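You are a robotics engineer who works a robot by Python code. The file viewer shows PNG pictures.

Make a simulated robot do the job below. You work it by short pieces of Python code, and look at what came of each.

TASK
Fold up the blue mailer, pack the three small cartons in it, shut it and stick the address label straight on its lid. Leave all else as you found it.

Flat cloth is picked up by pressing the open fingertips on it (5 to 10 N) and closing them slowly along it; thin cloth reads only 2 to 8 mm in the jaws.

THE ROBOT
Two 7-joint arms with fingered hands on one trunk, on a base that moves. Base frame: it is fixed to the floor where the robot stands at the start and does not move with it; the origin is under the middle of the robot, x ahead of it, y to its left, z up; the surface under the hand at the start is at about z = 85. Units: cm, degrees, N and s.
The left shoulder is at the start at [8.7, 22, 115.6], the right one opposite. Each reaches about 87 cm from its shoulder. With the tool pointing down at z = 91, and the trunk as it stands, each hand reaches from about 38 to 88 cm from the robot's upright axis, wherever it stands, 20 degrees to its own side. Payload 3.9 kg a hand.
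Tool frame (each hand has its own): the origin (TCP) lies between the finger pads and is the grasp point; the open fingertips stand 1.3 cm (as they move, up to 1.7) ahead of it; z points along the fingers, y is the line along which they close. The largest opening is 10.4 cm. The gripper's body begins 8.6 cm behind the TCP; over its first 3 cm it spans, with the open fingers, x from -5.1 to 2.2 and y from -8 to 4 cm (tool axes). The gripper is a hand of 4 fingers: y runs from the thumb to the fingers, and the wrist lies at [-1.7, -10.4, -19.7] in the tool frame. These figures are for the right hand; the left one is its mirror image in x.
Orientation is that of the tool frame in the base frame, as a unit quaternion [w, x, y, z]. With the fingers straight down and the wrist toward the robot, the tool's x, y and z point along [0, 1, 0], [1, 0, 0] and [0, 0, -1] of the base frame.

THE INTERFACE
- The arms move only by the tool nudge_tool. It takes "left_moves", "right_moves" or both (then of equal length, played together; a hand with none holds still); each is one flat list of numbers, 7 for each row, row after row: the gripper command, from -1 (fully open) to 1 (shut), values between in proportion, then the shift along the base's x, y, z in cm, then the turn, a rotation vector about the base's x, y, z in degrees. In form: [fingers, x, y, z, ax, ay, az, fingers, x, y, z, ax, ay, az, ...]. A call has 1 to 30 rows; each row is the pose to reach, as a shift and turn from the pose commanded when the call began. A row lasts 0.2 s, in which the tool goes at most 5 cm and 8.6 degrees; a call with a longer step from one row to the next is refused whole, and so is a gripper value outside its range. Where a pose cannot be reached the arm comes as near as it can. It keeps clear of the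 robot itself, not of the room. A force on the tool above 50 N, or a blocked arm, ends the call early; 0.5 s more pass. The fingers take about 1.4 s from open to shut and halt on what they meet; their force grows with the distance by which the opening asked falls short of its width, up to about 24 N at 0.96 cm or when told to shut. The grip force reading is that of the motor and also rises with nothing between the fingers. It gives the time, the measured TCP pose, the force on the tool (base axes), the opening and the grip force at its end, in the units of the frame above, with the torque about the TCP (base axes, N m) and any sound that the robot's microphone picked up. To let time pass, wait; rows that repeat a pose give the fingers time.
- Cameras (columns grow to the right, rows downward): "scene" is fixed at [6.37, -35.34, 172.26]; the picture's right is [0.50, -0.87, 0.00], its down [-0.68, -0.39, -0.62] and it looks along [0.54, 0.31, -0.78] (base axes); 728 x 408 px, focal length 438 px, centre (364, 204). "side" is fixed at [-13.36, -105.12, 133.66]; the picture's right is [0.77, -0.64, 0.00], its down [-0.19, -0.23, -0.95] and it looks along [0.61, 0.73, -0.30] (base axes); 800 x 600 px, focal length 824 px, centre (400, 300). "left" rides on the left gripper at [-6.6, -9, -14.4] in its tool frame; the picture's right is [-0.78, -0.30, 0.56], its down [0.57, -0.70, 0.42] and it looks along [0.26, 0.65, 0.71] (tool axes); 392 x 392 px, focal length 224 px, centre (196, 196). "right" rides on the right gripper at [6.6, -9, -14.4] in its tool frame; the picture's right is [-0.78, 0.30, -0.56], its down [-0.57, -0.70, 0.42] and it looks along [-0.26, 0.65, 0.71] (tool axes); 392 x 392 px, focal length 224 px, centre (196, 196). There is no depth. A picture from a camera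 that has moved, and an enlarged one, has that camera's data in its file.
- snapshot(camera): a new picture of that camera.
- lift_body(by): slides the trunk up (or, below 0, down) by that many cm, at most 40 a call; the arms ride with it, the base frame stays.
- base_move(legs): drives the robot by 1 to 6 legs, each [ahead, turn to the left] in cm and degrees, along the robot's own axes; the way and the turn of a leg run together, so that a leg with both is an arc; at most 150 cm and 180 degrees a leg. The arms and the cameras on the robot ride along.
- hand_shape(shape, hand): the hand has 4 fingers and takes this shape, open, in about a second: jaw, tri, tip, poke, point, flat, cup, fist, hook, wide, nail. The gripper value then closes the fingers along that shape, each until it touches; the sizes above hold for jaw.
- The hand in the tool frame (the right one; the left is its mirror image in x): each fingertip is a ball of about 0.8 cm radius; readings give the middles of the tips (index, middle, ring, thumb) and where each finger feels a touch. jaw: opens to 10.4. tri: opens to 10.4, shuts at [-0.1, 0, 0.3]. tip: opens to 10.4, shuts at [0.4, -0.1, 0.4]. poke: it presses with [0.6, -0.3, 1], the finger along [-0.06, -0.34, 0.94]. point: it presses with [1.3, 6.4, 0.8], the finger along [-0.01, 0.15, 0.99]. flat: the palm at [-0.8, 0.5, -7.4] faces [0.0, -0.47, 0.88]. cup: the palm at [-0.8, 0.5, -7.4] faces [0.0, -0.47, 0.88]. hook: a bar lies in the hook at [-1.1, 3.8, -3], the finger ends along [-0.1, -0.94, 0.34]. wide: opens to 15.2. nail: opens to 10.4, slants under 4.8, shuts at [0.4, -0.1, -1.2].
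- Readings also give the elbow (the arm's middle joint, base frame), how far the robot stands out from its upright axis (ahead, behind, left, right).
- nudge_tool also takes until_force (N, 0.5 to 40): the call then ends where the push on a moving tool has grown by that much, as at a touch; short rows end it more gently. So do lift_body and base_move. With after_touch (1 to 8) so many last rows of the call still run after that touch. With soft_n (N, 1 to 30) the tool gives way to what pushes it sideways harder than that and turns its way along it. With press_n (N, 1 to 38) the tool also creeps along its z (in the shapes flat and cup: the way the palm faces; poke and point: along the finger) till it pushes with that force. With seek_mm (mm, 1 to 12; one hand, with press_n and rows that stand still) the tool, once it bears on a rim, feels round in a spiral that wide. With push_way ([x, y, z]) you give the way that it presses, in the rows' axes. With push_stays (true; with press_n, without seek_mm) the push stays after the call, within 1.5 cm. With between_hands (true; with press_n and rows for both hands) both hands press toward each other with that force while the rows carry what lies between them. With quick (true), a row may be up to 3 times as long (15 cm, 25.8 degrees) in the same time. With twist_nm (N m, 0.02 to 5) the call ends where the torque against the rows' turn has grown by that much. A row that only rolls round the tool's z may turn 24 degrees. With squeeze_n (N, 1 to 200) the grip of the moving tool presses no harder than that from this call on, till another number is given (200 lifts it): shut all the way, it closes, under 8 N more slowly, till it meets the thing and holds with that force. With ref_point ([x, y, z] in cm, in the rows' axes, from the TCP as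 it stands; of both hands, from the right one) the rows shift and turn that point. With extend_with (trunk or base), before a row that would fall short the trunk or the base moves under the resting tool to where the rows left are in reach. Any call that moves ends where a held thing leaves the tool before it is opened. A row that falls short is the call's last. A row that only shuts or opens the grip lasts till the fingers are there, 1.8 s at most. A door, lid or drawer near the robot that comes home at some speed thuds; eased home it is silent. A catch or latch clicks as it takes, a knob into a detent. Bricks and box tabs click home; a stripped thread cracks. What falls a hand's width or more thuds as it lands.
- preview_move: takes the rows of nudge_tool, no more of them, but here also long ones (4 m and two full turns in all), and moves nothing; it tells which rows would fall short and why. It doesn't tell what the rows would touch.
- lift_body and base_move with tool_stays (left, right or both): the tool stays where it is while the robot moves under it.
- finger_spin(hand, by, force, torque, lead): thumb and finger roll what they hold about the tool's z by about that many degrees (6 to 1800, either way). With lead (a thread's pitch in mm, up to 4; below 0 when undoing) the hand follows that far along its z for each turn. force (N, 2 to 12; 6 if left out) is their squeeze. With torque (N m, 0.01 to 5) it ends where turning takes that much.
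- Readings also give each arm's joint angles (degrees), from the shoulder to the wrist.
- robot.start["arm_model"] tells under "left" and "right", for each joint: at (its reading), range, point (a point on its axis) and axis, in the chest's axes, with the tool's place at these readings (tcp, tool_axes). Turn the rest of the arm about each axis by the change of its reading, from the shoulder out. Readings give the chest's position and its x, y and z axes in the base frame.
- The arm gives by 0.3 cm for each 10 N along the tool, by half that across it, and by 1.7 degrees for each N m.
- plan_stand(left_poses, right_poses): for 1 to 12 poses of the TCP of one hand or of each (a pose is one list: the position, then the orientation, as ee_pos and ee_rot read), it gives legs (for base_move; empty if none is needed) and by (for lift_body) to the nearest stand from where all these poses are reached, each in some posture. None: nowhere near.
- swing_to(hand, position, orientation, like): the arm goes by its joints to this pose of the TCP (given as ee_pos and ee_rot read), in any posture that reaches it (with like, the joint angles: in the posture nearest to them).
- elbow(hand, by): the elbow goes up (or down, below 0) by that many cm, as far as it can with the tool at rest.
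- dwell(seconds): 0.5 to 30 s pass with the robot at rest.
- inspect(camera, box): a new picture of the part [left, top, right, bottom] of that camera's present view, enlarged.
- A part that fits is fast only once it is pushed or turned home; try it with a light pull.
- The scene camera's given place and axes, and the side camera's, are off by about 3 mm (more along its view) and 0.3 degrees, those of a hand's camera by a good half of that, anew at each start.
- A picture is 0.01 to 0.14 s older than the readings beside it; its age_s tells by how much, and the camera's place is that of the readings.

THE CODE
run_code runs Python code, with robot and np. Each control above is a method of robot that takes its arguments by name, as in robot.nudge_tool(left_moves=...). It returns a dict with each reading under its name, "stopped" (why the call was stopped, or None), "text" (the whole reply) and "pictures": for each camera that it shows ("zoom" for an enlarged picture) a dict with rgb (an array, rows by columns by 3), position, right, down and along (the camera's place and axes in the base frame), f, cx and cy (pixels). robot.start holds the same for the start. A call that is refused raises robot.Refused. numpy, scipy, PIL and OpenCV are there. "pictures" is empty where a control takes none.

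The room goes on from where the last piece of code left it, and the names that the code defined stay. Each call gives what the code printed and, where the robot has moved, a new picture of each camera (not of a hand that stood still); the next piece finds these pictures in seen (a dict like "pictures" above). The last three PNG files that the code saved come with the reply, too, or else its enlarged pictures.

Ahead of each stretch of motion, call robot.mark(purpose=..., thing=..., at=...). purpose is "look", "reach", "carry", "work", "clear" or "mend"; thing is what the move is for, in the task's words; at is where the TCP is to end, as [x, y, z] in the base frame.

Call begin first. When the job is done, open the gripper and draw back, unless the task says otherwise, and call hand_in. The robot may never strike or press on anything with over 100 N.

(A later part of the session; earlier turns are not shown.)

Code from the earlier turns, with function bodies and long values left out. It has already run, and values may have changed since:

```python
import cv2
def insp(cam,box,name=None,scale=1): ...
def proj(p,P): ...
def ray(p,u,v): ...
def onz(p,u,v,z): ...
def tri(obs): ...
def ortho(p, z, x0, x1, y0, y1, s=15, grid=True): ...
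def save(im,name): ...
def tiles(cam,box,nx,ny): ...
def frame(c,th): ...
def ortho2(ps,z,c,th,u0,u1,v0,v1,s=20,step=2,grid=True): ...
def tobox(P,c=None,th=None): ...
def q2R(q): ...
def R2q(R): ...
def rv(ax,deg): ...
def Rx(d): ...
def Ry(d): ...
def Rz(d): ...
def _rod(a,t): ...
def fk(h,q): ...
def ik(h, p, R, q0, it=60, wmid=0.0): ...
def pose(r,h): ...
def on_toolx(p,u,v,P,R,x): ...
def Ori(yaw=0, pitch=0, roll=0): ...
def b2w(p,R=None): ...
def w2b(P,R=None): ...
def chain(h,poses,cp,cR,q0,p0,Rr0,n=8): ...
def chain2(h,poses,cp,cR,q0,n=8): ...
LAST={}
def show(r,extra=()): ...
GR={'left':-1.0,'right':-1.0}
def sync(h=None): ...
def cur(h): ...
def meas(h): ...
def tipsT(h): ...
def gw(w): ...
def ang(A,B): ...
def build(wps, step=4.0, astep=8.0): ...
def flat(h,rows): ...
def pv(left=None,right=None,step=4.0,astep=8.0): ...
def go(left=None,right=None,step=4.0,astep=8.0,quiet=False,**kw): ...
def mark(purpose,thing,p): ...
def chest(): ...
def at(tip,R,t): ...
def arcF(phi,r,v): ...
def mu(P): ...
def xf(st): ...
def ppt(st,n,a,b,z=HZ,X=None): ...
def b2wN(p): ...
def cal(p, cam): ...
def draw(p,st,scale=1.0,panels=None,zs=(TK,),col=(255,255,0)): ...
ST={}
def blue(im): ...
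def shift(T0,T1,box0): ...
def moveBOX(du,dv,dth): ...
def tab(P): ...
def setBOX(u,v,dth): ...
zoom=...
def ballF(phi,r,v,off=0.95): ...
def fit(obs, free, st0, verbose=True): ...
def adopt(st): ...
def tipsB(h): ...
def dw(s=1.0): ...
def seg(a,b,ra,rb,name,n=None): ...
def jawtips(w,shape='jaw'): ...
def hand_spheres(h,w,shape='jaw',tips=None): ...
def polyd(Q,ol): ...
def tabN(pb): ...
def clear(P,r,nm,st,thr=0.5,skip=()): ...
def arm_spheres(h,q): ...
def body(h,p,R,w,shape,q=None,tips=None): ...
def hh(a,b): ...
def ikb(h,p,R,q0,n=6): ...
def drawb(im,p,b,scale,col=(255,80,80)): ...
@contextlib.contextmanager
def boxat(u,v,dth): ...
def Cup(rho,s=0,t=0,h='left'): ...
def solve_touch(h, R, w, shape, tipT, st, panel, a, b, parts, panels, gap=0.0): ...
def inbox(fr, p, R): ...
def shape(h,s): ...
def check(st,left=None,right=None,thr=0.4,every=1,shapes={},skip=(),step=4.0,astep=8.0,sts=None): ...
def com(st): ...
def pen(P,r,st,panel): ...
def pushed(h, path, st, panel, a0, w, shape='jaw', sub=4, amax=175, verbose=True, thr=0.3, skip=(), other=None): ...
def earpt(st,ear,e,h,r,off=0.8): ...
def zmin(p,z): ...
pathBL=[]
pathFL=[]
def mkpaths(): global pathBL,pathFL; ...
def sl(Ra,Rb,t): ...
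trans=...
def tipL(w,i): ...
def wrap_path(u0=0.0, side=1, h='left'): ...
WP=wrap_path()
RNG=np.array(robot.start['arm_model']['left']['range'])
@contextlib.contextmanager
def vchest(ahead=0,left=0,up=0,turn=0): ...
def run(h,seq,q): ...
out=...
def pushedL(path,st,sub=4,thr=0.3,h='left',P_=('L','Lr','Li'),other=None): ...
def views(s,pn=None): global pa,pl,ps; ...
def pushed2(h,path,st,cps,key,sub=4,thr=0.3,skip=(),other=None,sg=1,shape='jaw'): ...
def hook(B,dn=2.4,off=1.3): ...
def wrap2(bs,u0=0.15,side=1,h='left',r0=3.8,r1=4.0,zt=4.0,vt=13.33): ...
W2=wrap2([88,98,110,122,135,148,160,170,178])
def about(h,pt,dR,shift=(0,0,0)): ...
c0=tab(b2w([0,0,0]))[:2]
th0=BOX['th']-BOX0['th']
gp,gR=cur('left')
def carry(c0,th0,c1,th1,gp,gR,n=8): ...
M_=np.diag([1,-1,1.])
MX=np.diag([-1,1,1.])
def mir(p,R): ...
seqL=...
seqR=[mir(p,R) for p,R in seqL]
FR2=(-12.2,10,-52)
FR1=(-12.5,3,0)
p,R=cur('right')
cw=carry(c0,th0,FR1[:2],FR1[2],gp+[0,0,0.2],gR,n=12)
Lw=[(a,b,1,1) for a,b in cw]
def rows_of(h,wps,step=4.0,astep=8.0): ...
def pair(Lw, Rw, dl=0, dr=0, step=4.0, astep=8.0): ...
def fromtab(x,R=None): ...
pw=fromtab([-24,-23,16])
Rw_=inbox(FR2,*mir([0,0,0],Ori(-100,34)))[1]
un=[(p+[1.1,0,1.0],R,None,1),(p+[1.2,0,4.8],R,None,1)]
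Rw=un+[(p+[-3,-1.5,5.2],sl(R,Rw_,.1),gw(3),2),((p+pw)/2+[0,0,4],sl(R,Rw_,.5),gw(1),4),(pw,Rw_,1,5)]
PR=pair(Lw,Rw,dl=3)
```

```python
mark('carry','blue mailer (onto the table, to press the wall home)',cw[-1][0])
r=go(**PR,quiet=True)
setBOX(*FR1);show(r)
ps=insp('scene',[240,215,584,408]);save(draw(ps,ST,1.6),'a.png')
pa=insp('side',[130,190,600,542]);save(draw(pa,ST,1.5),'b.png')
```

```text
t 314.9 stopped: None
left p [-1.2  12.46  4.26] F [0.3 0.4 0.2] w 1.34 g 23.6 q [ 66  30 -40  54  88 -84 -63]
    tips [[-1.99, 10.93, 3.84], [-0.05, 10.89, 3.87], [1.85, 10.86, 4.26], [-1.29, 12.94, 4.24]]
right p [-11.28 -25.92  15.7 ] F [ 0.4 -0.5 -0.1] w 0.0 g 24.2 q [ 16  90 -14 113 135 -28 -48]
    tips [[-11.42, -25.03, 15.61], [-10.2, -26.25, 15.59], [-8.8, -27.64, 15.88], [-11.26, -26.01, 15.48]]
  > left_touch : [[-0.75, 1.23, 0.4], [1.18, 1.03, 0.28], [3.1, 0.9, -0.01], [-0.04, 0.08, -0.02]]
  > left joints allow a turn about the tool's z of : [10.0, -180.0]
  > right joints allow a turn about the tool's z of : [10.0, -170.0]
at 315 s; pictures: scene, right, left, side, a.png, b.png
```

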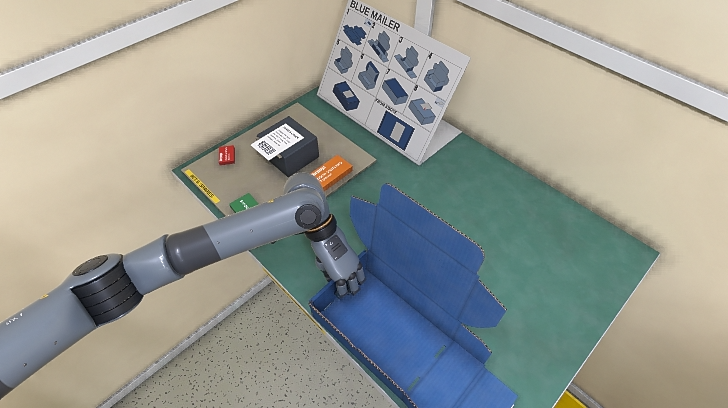

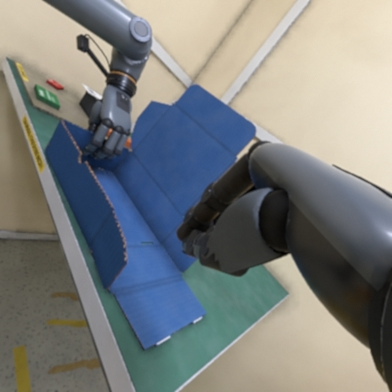

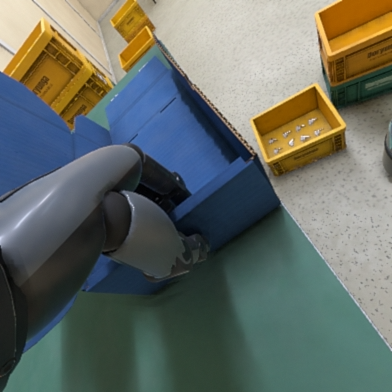

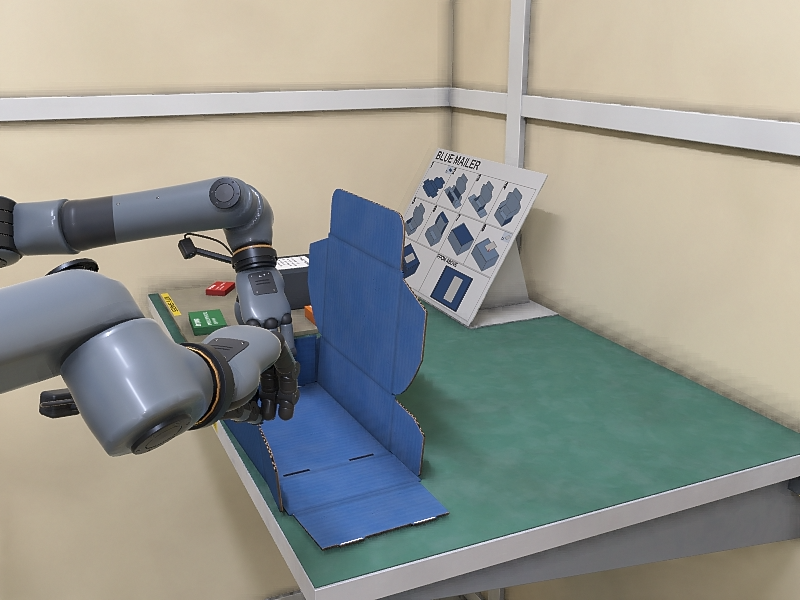

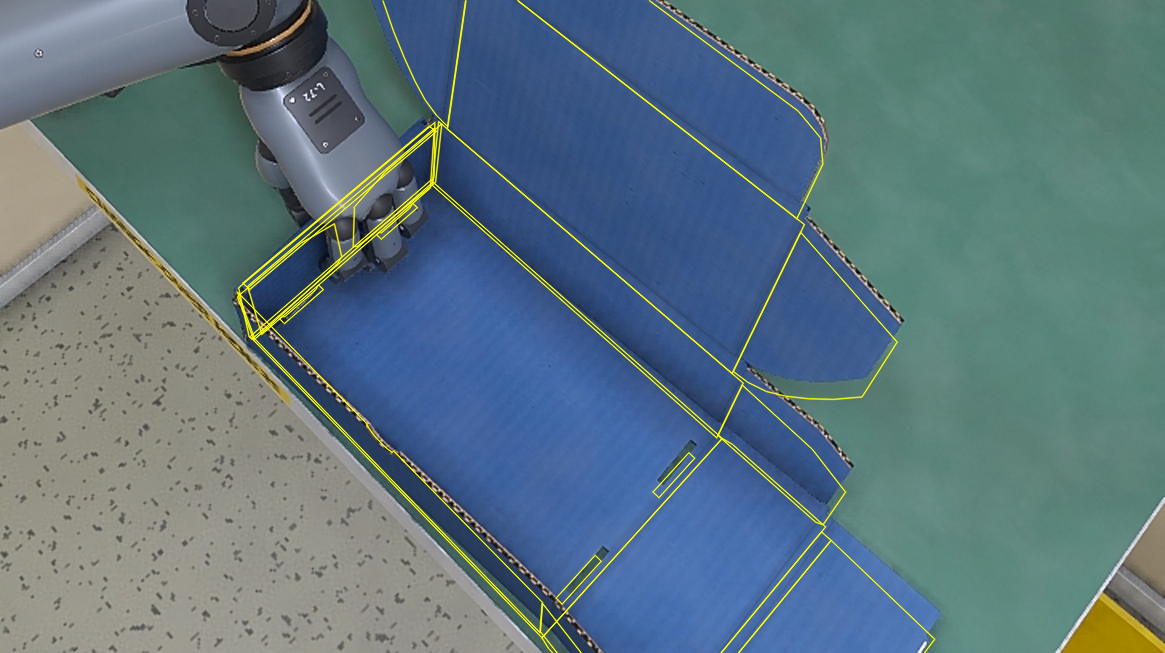

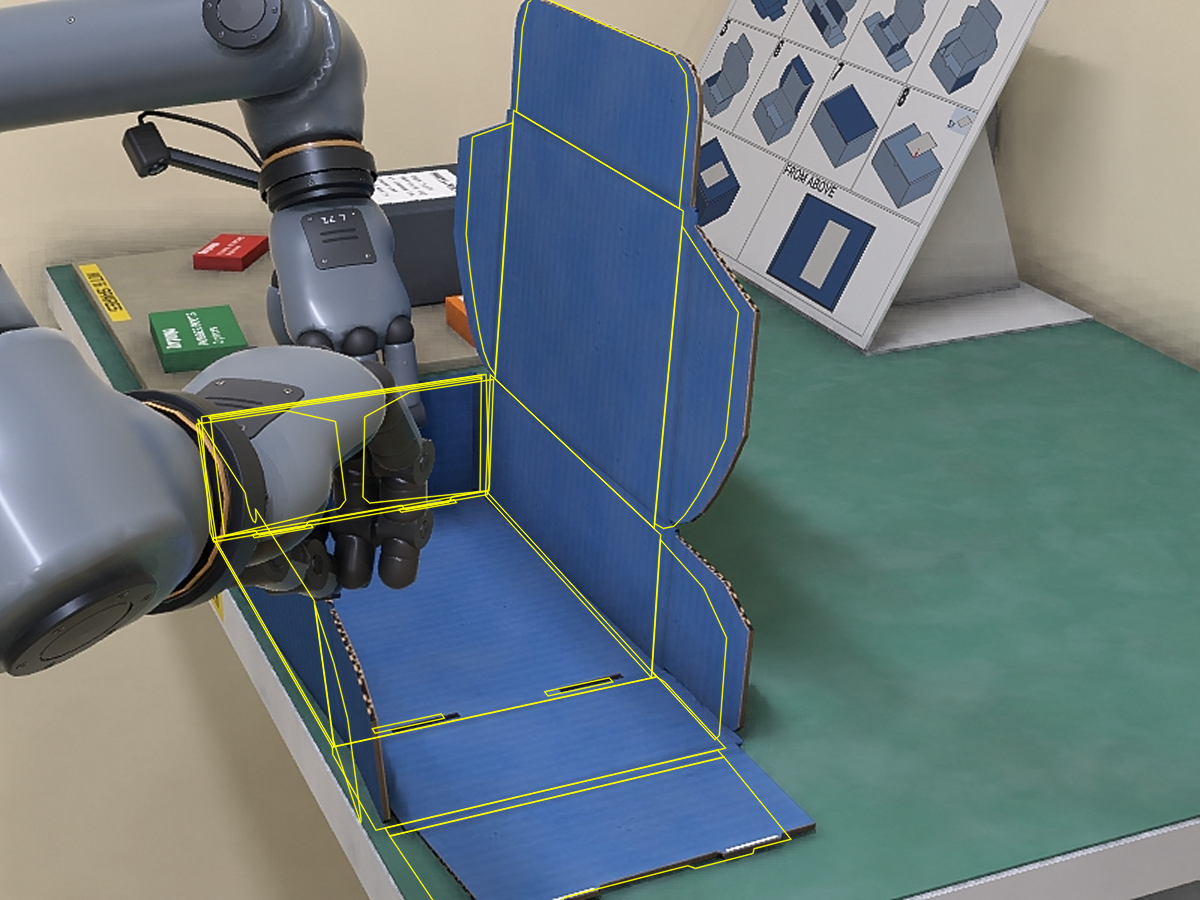

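```python
p,R=cur('left')
mark('work','blue mailer left inner wall (press the tabs home)',p-[0,0,0.6])
r=go(left=[(p-[0,0,0.3],R,1,1),(p-[0,0,0.3],R,1,6)],press_n=20,push_way=[0,0,-1])
print([l for l in r['text'].split('\n') if 'sound' in l or 'click' in l or 'heard' in l])
ps=zoom('scene',[0,10,3],90,'a.png',1.6)
pr=zoom('right',[-2,11,2],110,'b.png',2.5)
```

```text
t 316.9 stopped: None
left p [-1.21 12.38  3.87] F [-0.7  4.6 19.8] w 1.28 g 23.7 q [ 66  30 -40  53  88 -83 -64]
    tips [[-2.01, 10.96, 3.4], [-0.05, 10.8, 3.5], [1.84, 10.78, 3.92], [-1.28, 12.86, 3.81]]
right p [-11.6  -25.74  15.74] F [-0.4  0.4  0.6] w 0.0 g 24.1 q [ 16  90 -15 113 135 -28 -48]
    tips [[-11.74, -24.86, 15.65], [-10.48, -26.15, 15.73], [-9.11, -27.46, 15.92], [-11.56, -25.85, 15.59]]
  > left_mean force : [0.91, 3.21, 18.06]
  > left_touch : [[-0.86, 1.07, 0.4], [1.05, 1.04, 0.33], [3.1, 0.86, -0.04], [0.09, 0.07, 0.05]]
  > right_mean force : [0.05, -0.12, 0.21]
  > left joints allow a turn about the tool's z of : [10.0, -180.0]
[]
at 317 s; pictures: scene, left, side, a.png, b.png
```

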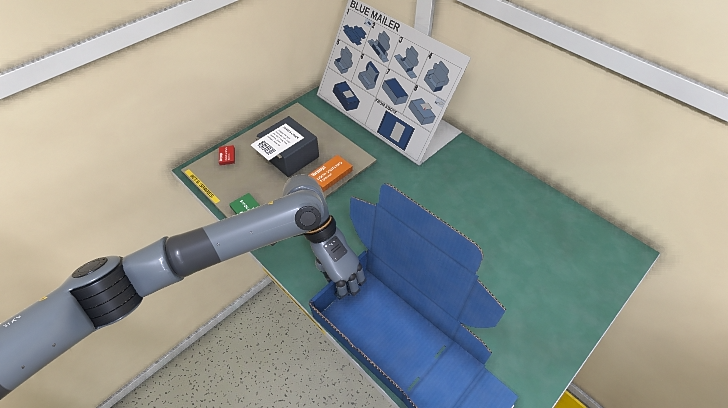

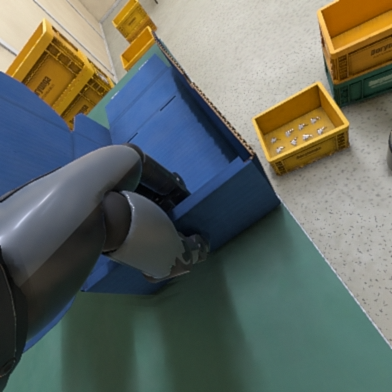

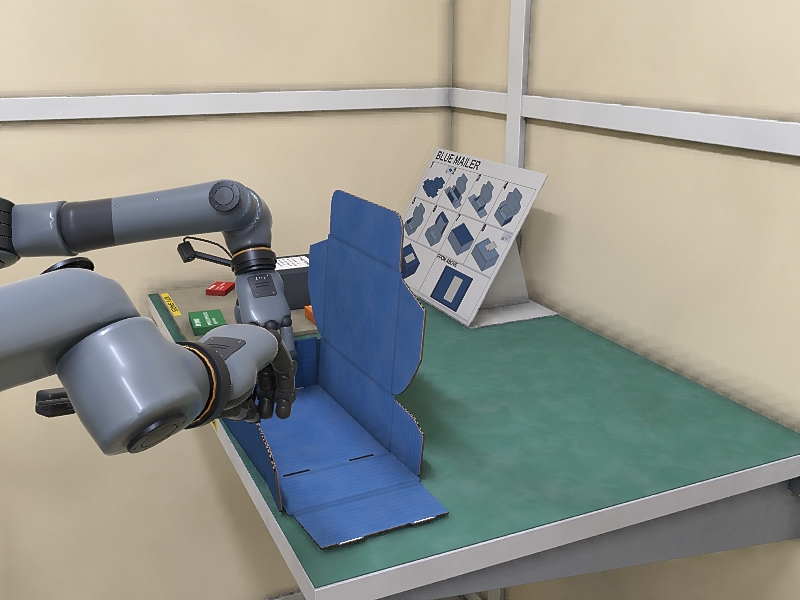

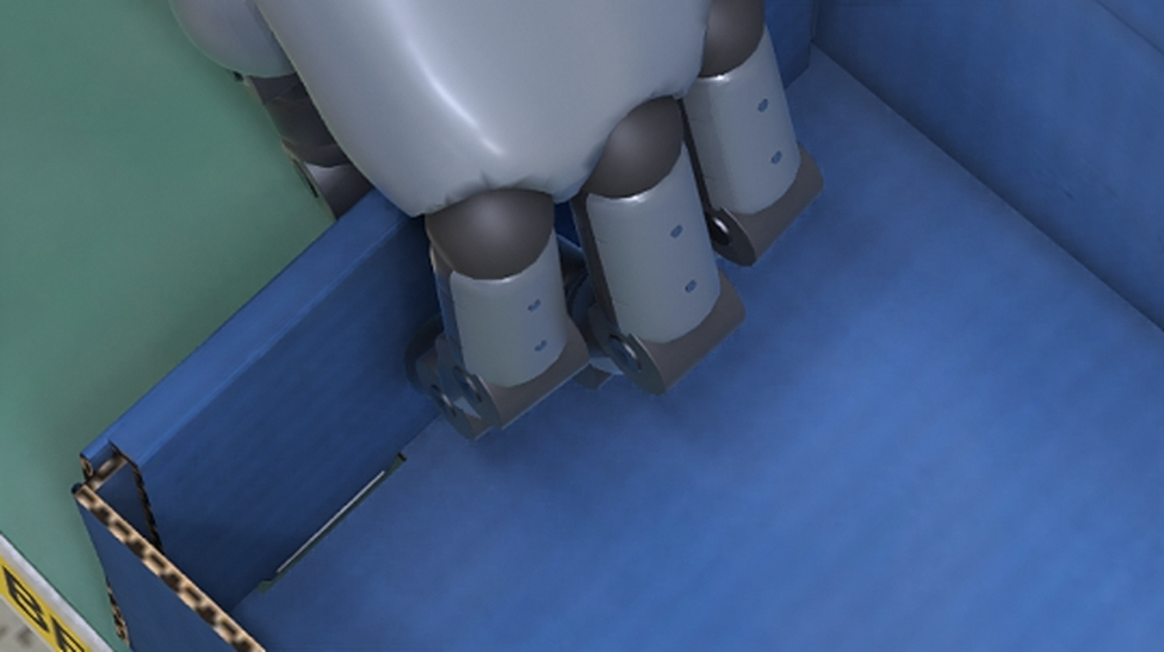

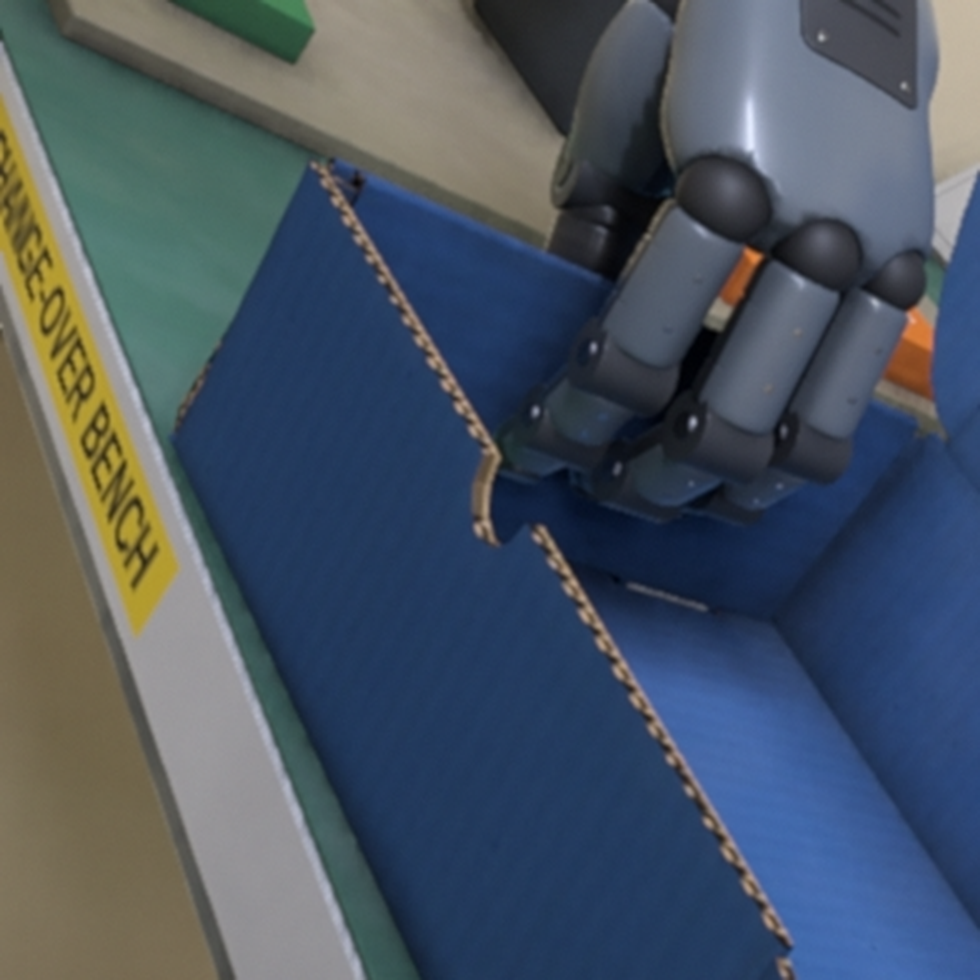

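```python
pt=np.array([-1.0,11.9,3.7])
wp=[]
for a in(3,6,9,12):
    p_,R_=about('left',pt,Rx(a));wp.append((p_,R_,1,2))
r=pv(left=wp)
r=go(left=wp,press_n=15,push_way=[0,0,-1])
ps=zoom('scene',[0,10,3],90,'a.png',1.6)
pr=zoom('right',[-2,11,2],110,'b.png',2.5)
```

```text
8 rows: every row is in reach
t 319.2 stopped: None
left p [-1.2  12.12  3.94] F [ 0.4  0.1 14.1] w 1.17 g 24.2 q [ 70  28 -46  53  81 -86 -58]
    tips [[-2.01, 10.83, 3.21], [-0.1, 10.75, 3.35], [1.93, 10.71, 3.74], [-1.17, 12.72, 3.88]]
right p [-11.44 -25.9   15.75] F [ 0.3  0.1 -0.3] w 0.0 g 23.5 q [ 16  90 -15 113 135 -28 -48]
    tips [[-11.58, -25.02, 15.66], [-10.32, -26.31, 15.74], [-8.97, -27.63, 15.94], [-11.36, -25.91, 15.63]]
  > left_touch : [[-0.8, 1.01, 0.54], [1.2, 0.93, 0.43], None, [0.0, -0.08, -0.01]]
  > left joints allow a turn about the tool's z of : [10.0, -170.0]
at 320 s; pictures: scene, left, side, a.png, b.png
```

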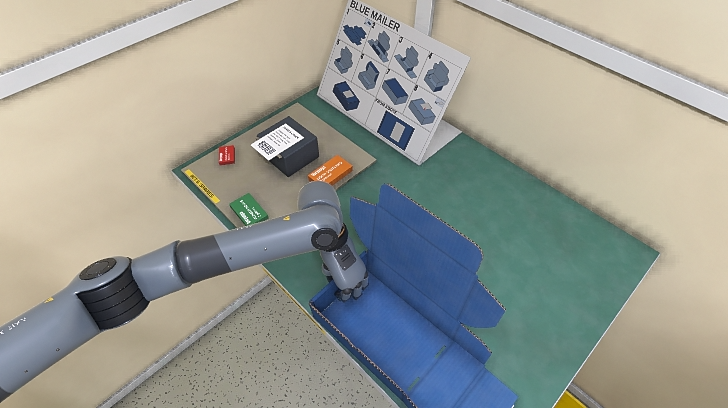

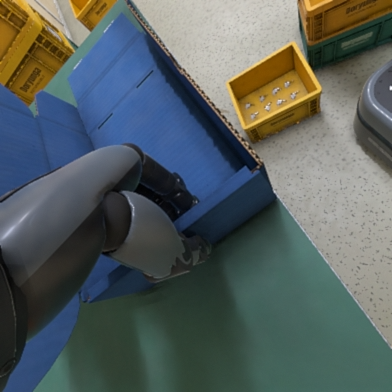

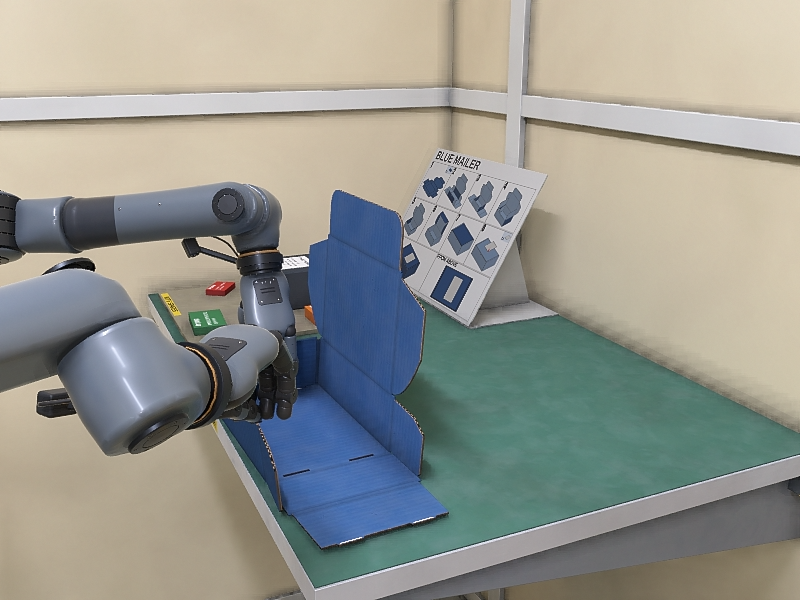

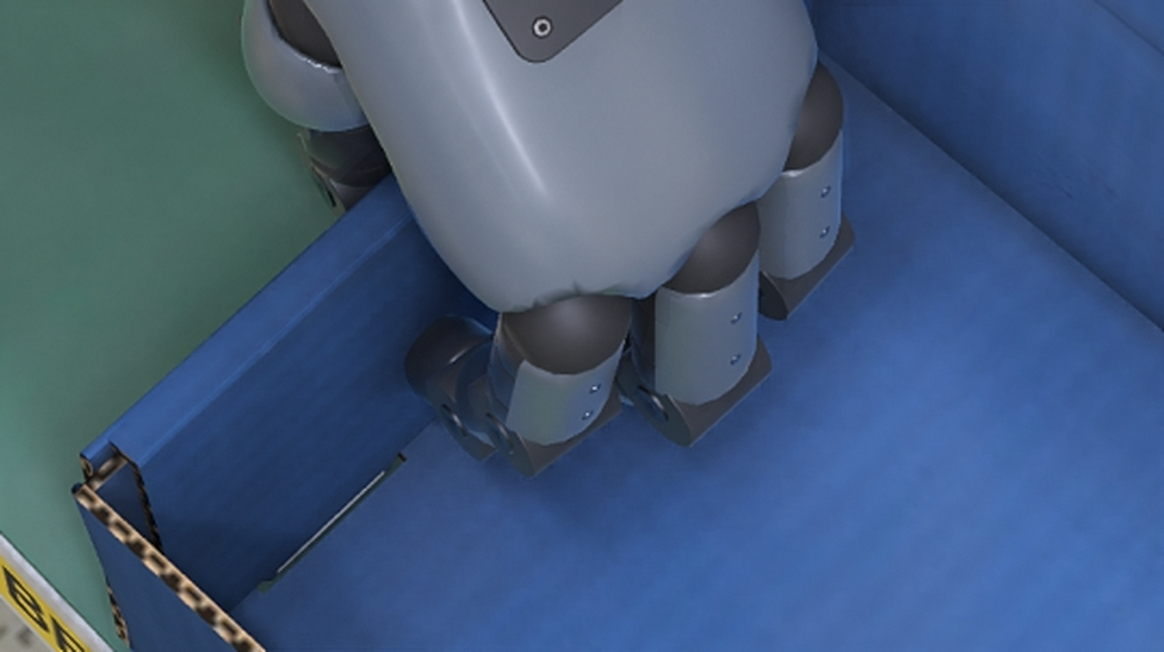

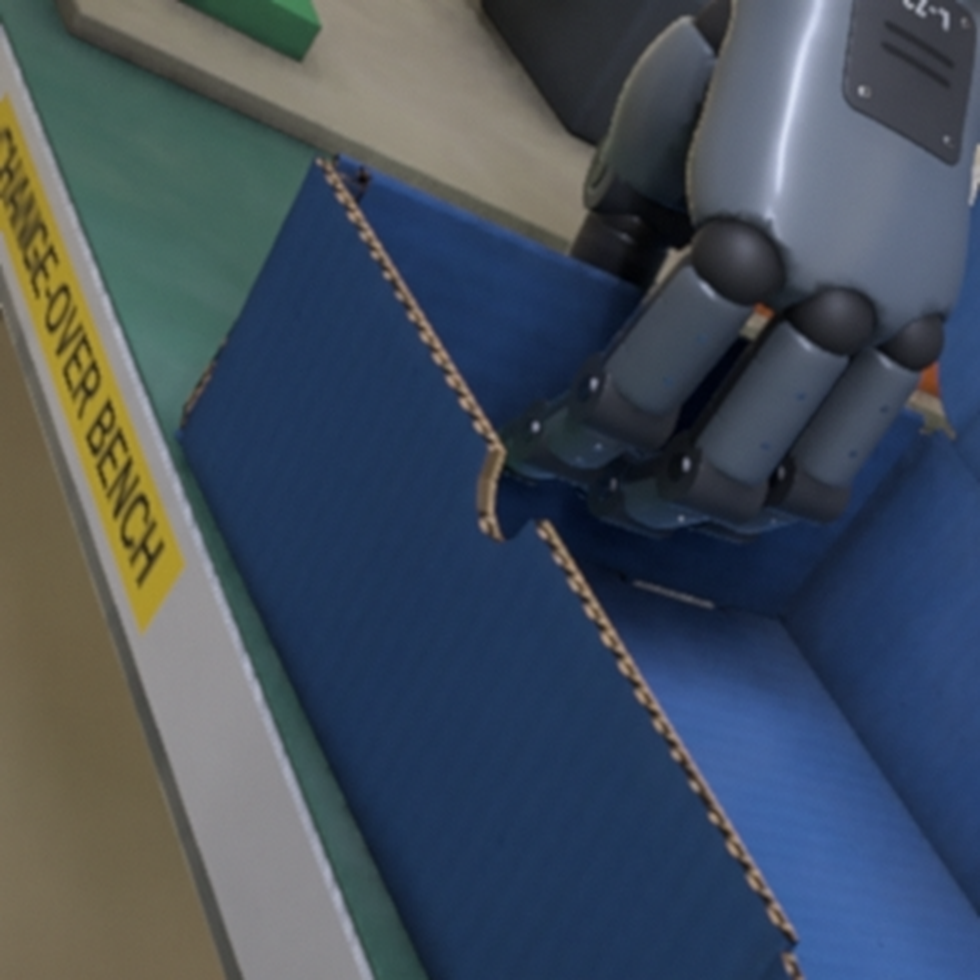

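```python
ps=insp('scene',[280,240,540,386]);save(cv2.resize(ps['rgb'],None,fx=2,fy=2,interpolation=cv2.INTER_CUBIC),'a.png')
pa=insp('side',[230,330,530,555]);save(cv2.resize(pa['rgb'],None,fx=1.5,fy=1.5,interpolation=cv2.INTER_CUBIC),'b.png')
p3=insp('scene',[304,290,344,312]);save(cv2.resize(p3['rgb'],None,fx=1.5,fy=1.5,interpolation=cv2.INTER_CUBIC),'c.png')
```

```text
at 320 s; pictures: a.png, b.png, c.png
```

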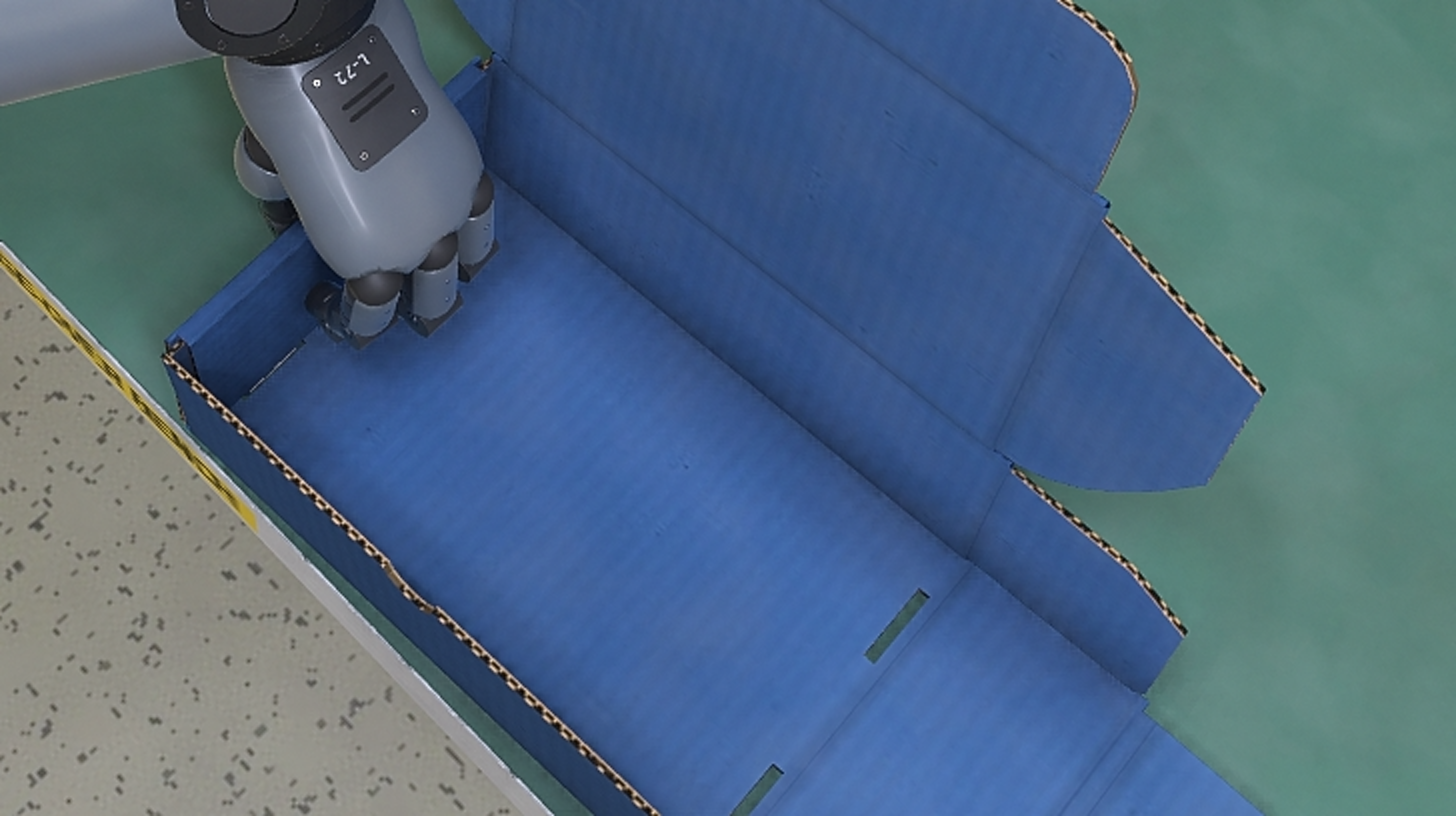

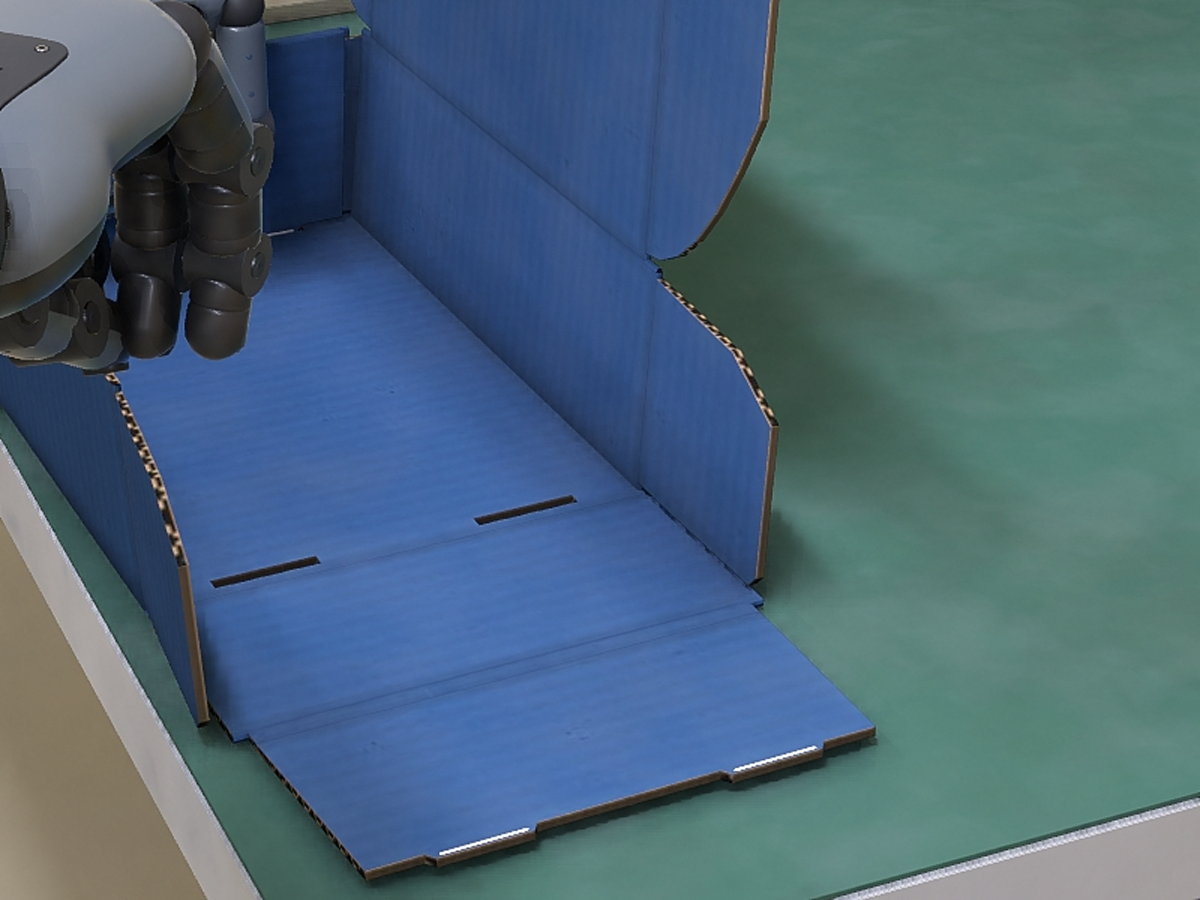

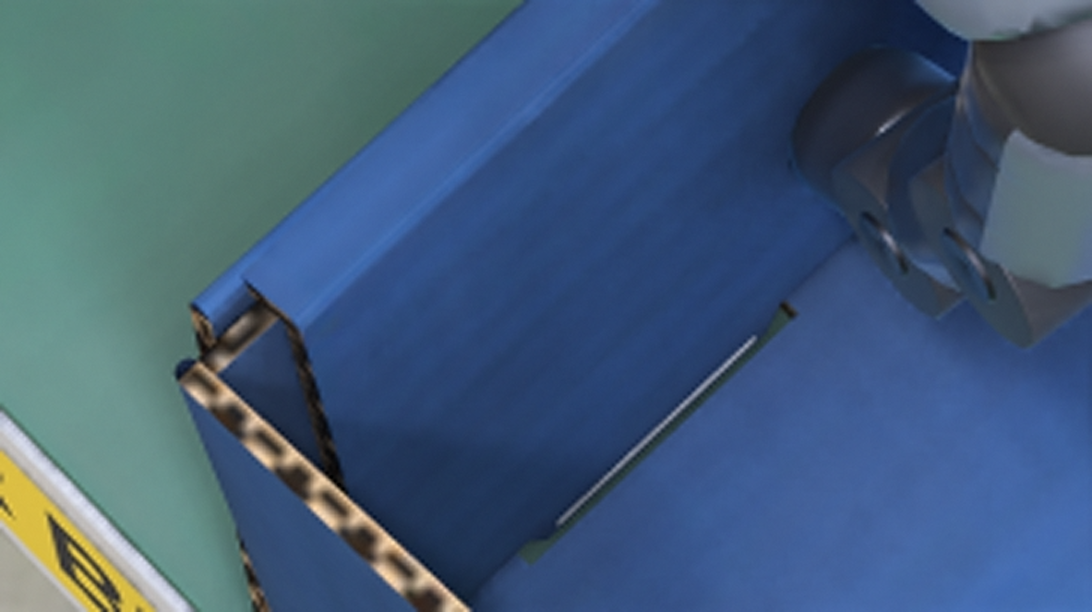

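```python
obs=[(ps,2,897,626,'base',4.2,-11.72,0.3),(ps,2,164,358,'F',-15.3,12.08,0.1),(ps,2,166,341,'L',-8.1,19.75,0),(ps,2,478,59,'L',8.1,19.75,0),(ps,2,1010,464,'B',15.35,-12.08,0.2),(ps,2,1264,391,'DR',27.95,-17.7,0.15),(ps,2,1109,204,'lid',30.85,-11.3,0.15),(ps,2,1185,634,'BR',13.5,-19.6,0.15),(ps,2,385,566,'F',-15.3,1.1,0.15),(ps,2,970,560,'base',7.8,-12.2,0.3),
(pa,1.5,526,510,'base',4.2,-11.72,0.3),(pa,1.5,265,572,'base',-4.2,-11.72,0.3),(pa,1.5,876,728,'Ri',7.4,-27.55,0.3),(pa,1.5,365,872,'Ri',-7.4,-27.55,0.3),(pa,1.5,776,426,'BR',13.5,-19.6,0.15),(pa,1.5,183,565,'FR',-13.5,-19.6,0.15),(pa,1.5,203,722,'FR',-8.7,-19.6,0.15),(pa,1.5,765,120,'DR',22.15,-17.7,0.15)]
st=fit(obs,['du','dv','dth','F','B','lid','FR','BR'],ST);adopt(st)
p,R=cur('left')
r=go(left=[(p-[0,0,0.9],R,1,6)],squeeze_n=9)
p3=insp('scene',[304,290,344,312]);save(cv2.resize(p3['rgb'],None,fx=1.5,fy=1.5,interpolation=cv2.INTER_CUBIC),'c.png')
```

```text
{'du': 0.24, 'dv': 0.08, 'dth': 2.47, 'F': 85.41, 'B': 85.39, 'lid': -0.34, 'FR': -5.96, 'BR': -0.72} res [0.05 0.05 0.05 0.13 0.08 0.05 0.06 0.06 0.08 0.1  0.12 0.11 0.17 0.23 0.1  0.05 0.05 0.14]
box in table frame [-12.26   3.08] 2.5 robot in box frame [-70.3   2.7  30. ]
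t 321.5 stopped: None
left p [-0.86 12.14  2.74] F [ 0.5  0.1 10. ] w 1.3 g 8.4 q [ 70  26 -47  51  81 -85 -59]
    tips [[-1.75, 10.77, 1.81], [0.18, 10.54, 1.95], [2.17, 10.7, 2.32], [-0.78, 12.86, 2.72]]
right p [-12.77 -25.4   15.77] F [ 0.1 -0.9  0.1] w 0.0 g 23.6 q [ 16  90 -15 113 135 -28 -48]
    tips [[-12.87, -24.52, 15.68], [-11.62, -25.82, 15.57], [-10.37, -27.24, 15.95], [-12.69, -25.42, 15.65]]
  > left_touch : [[-0.76, 1.13, 0.48], None, [2.99, 0.83, 0.15], [0.1, -0.03, 0.05]]
  > left joints allow a turn about the tool's z of : [10.0, -170.0]
  > heard : click, click
at 322 s; pictures: scene, left, side, c.png
```

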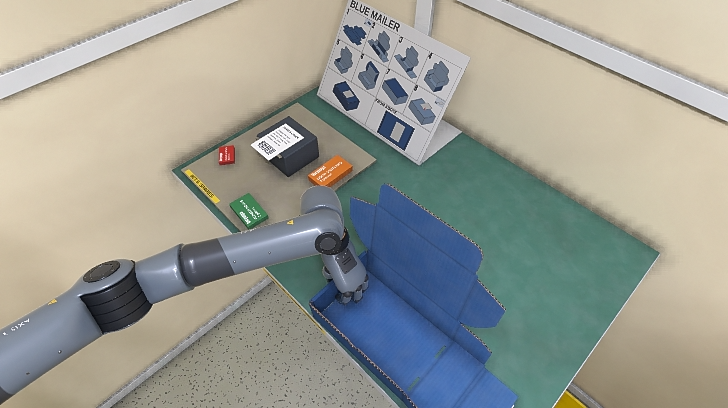

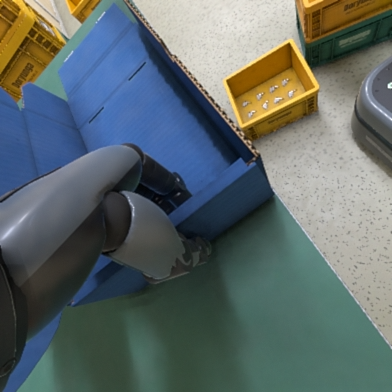

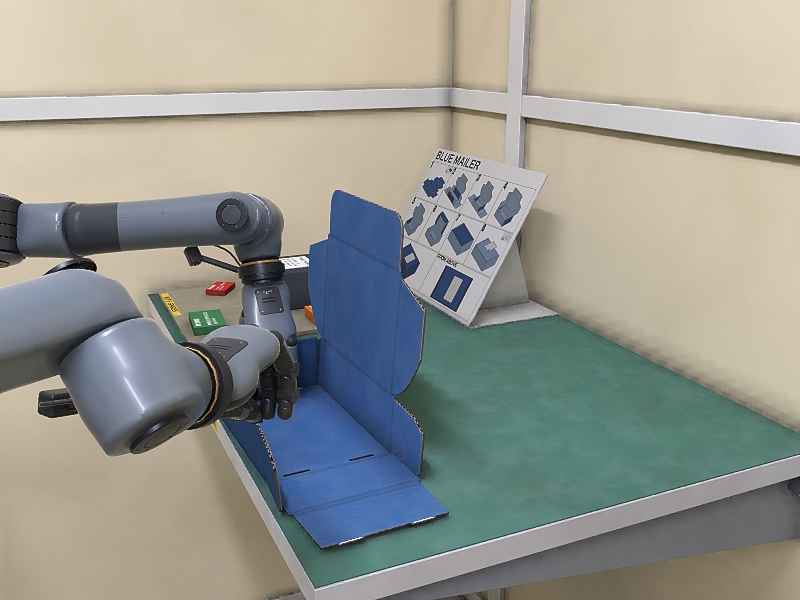

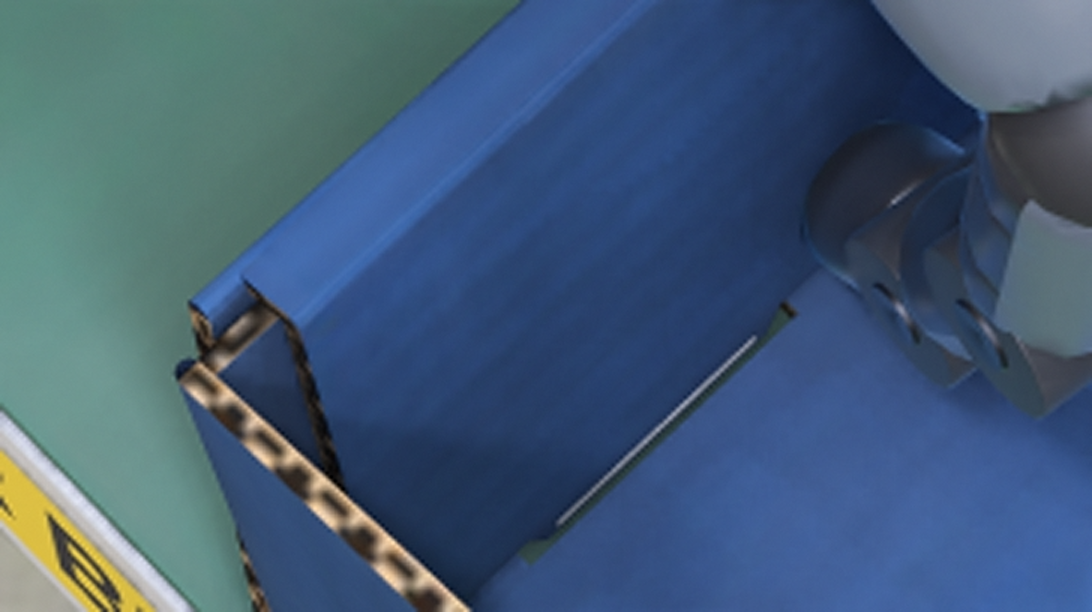

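```python
print(cur('left')[0])
mark('clear','blue mailer left wall',[-1,12,4])
r=go(left=[(np.array([-0.9,11.95,3.6]),Ori(-90,-10),gw(3.0),4)],squeeze_n=200)
p3=insp('scene',[304,290,344,312]);save(cv2.resize(p3['rgb'],None,fx=1.5,fy=1.5,interpolation=cv2.INTER_CUBIC),'c.png')
p4=insp('side',[280,330,360,390]);save(p4['rgb'],'b.png')
```

```text
[-0.92185558 12.09369314  3.04      ]
t 325.7 stopped: None
left p [-0.86 12.33  2.68] F [ 0.1 -0.4  0.3] w 3.15 g 0.2 q [ 67  28 -44  52  84 -84 -59]
    tips [[-1.79, 10.16, 1.96], [0.19, 10.23, 1.82], [2.25, 10.04, 2.2], [-0.77, 14.63, 2.93]]
right p [-12.62 -25.48  15.54] F [-0.4  0.2 -0.5] w 0.0 g 24.1 q [ 16  90 -15 113 135 -28 -48]
    tips [[-12.69, -24.45, 15.49], [-11.47, -25.9, 15.33], [-10.22, -27.31, 15.72], [-12.52, -25.63, 15.35]]
  > left joints allow a turn about the tool's z of : [10.0, -170.0]
at 326 s; pictures: scene, left, side, c.png, b.png
```

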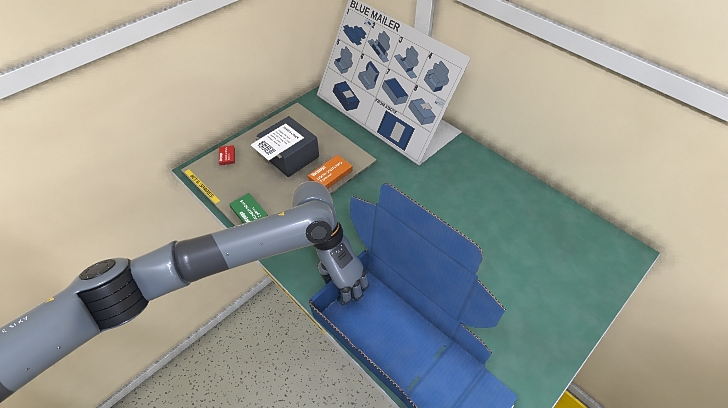

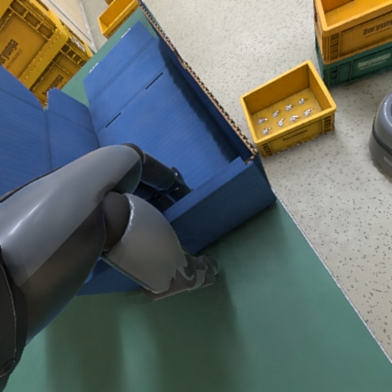

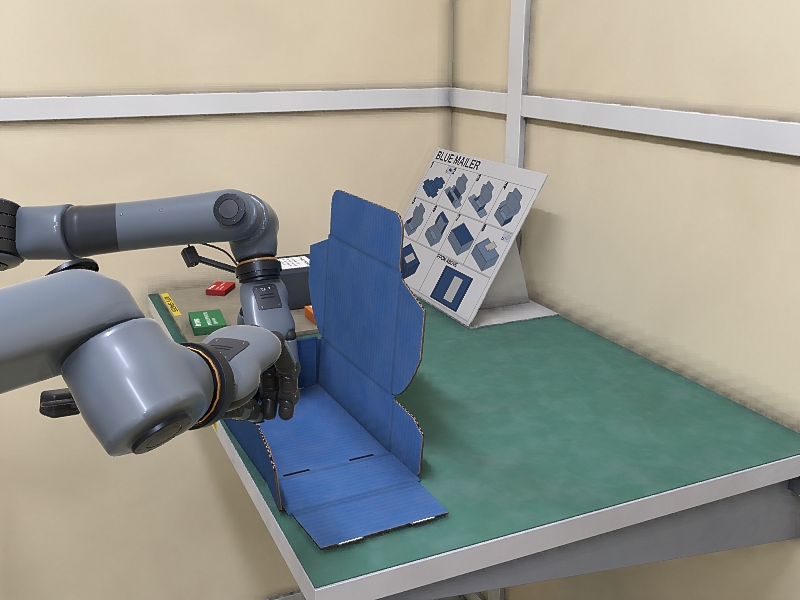

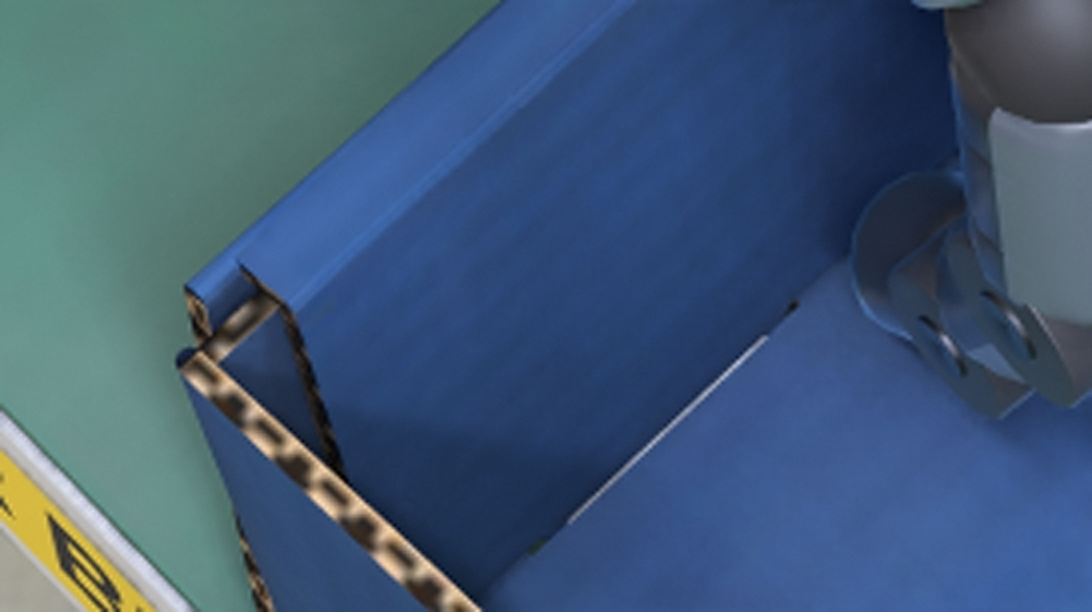

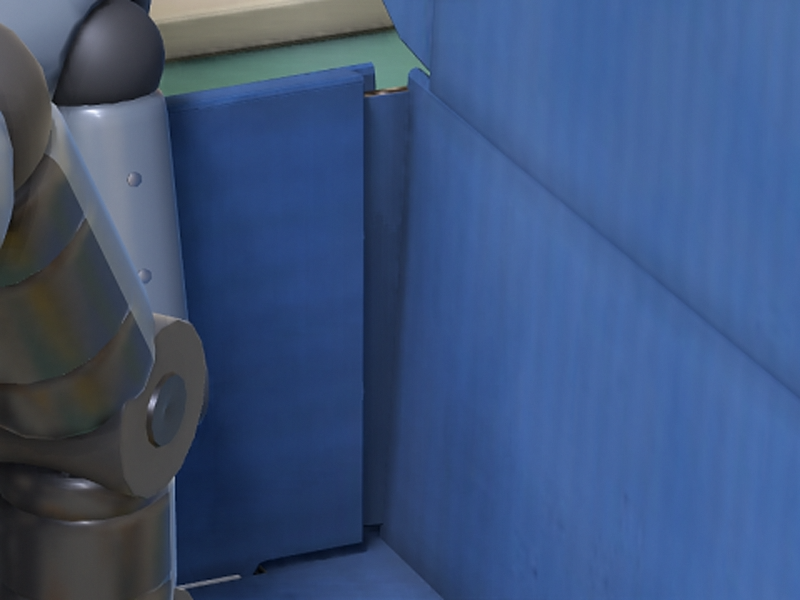

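```python
sync('left');ST.update(L=89.5,Lr=88,Li=91)
Rt=Ori(-90,12);tt=tipL(5,1)
pt_=at([0.2,11.8,8.55],Rt,tt);print(pt_)
up=[([-0.9,12.3,6.5],Ori(-90,-3),gw(4),2),([-0.9,13.0,9.3],Ori(-90,6),gw(5),1),(pt_+[0,0,0.9],Rt,gw(5),1)]
Rg=Ori(0,0);pg=np.array([-8.2,2.7,3.2])
toF=[(pt_+[0,0,1.8],Rt,gw(5),1),([-3.5,11,11],Ori(-60,8),gw(5),2),([-7.2,4.5,10.8],Ori(-15,2),gw(4.5),3),([-8.3,2.8,8.0],Rg,gw(4),2),(pg,Rg,gw(3.5),2)]
check(ST,left=up+toF,thr=0.4);pv(left=up+toF)
```

```text
[-0.91442308 15.10364564  8.26655488]
end q {'left': [53, 35, -60, 102, 28, -83, 73]}
20 rows: every row is in reach
at 326 s; pictures: scene, side
```

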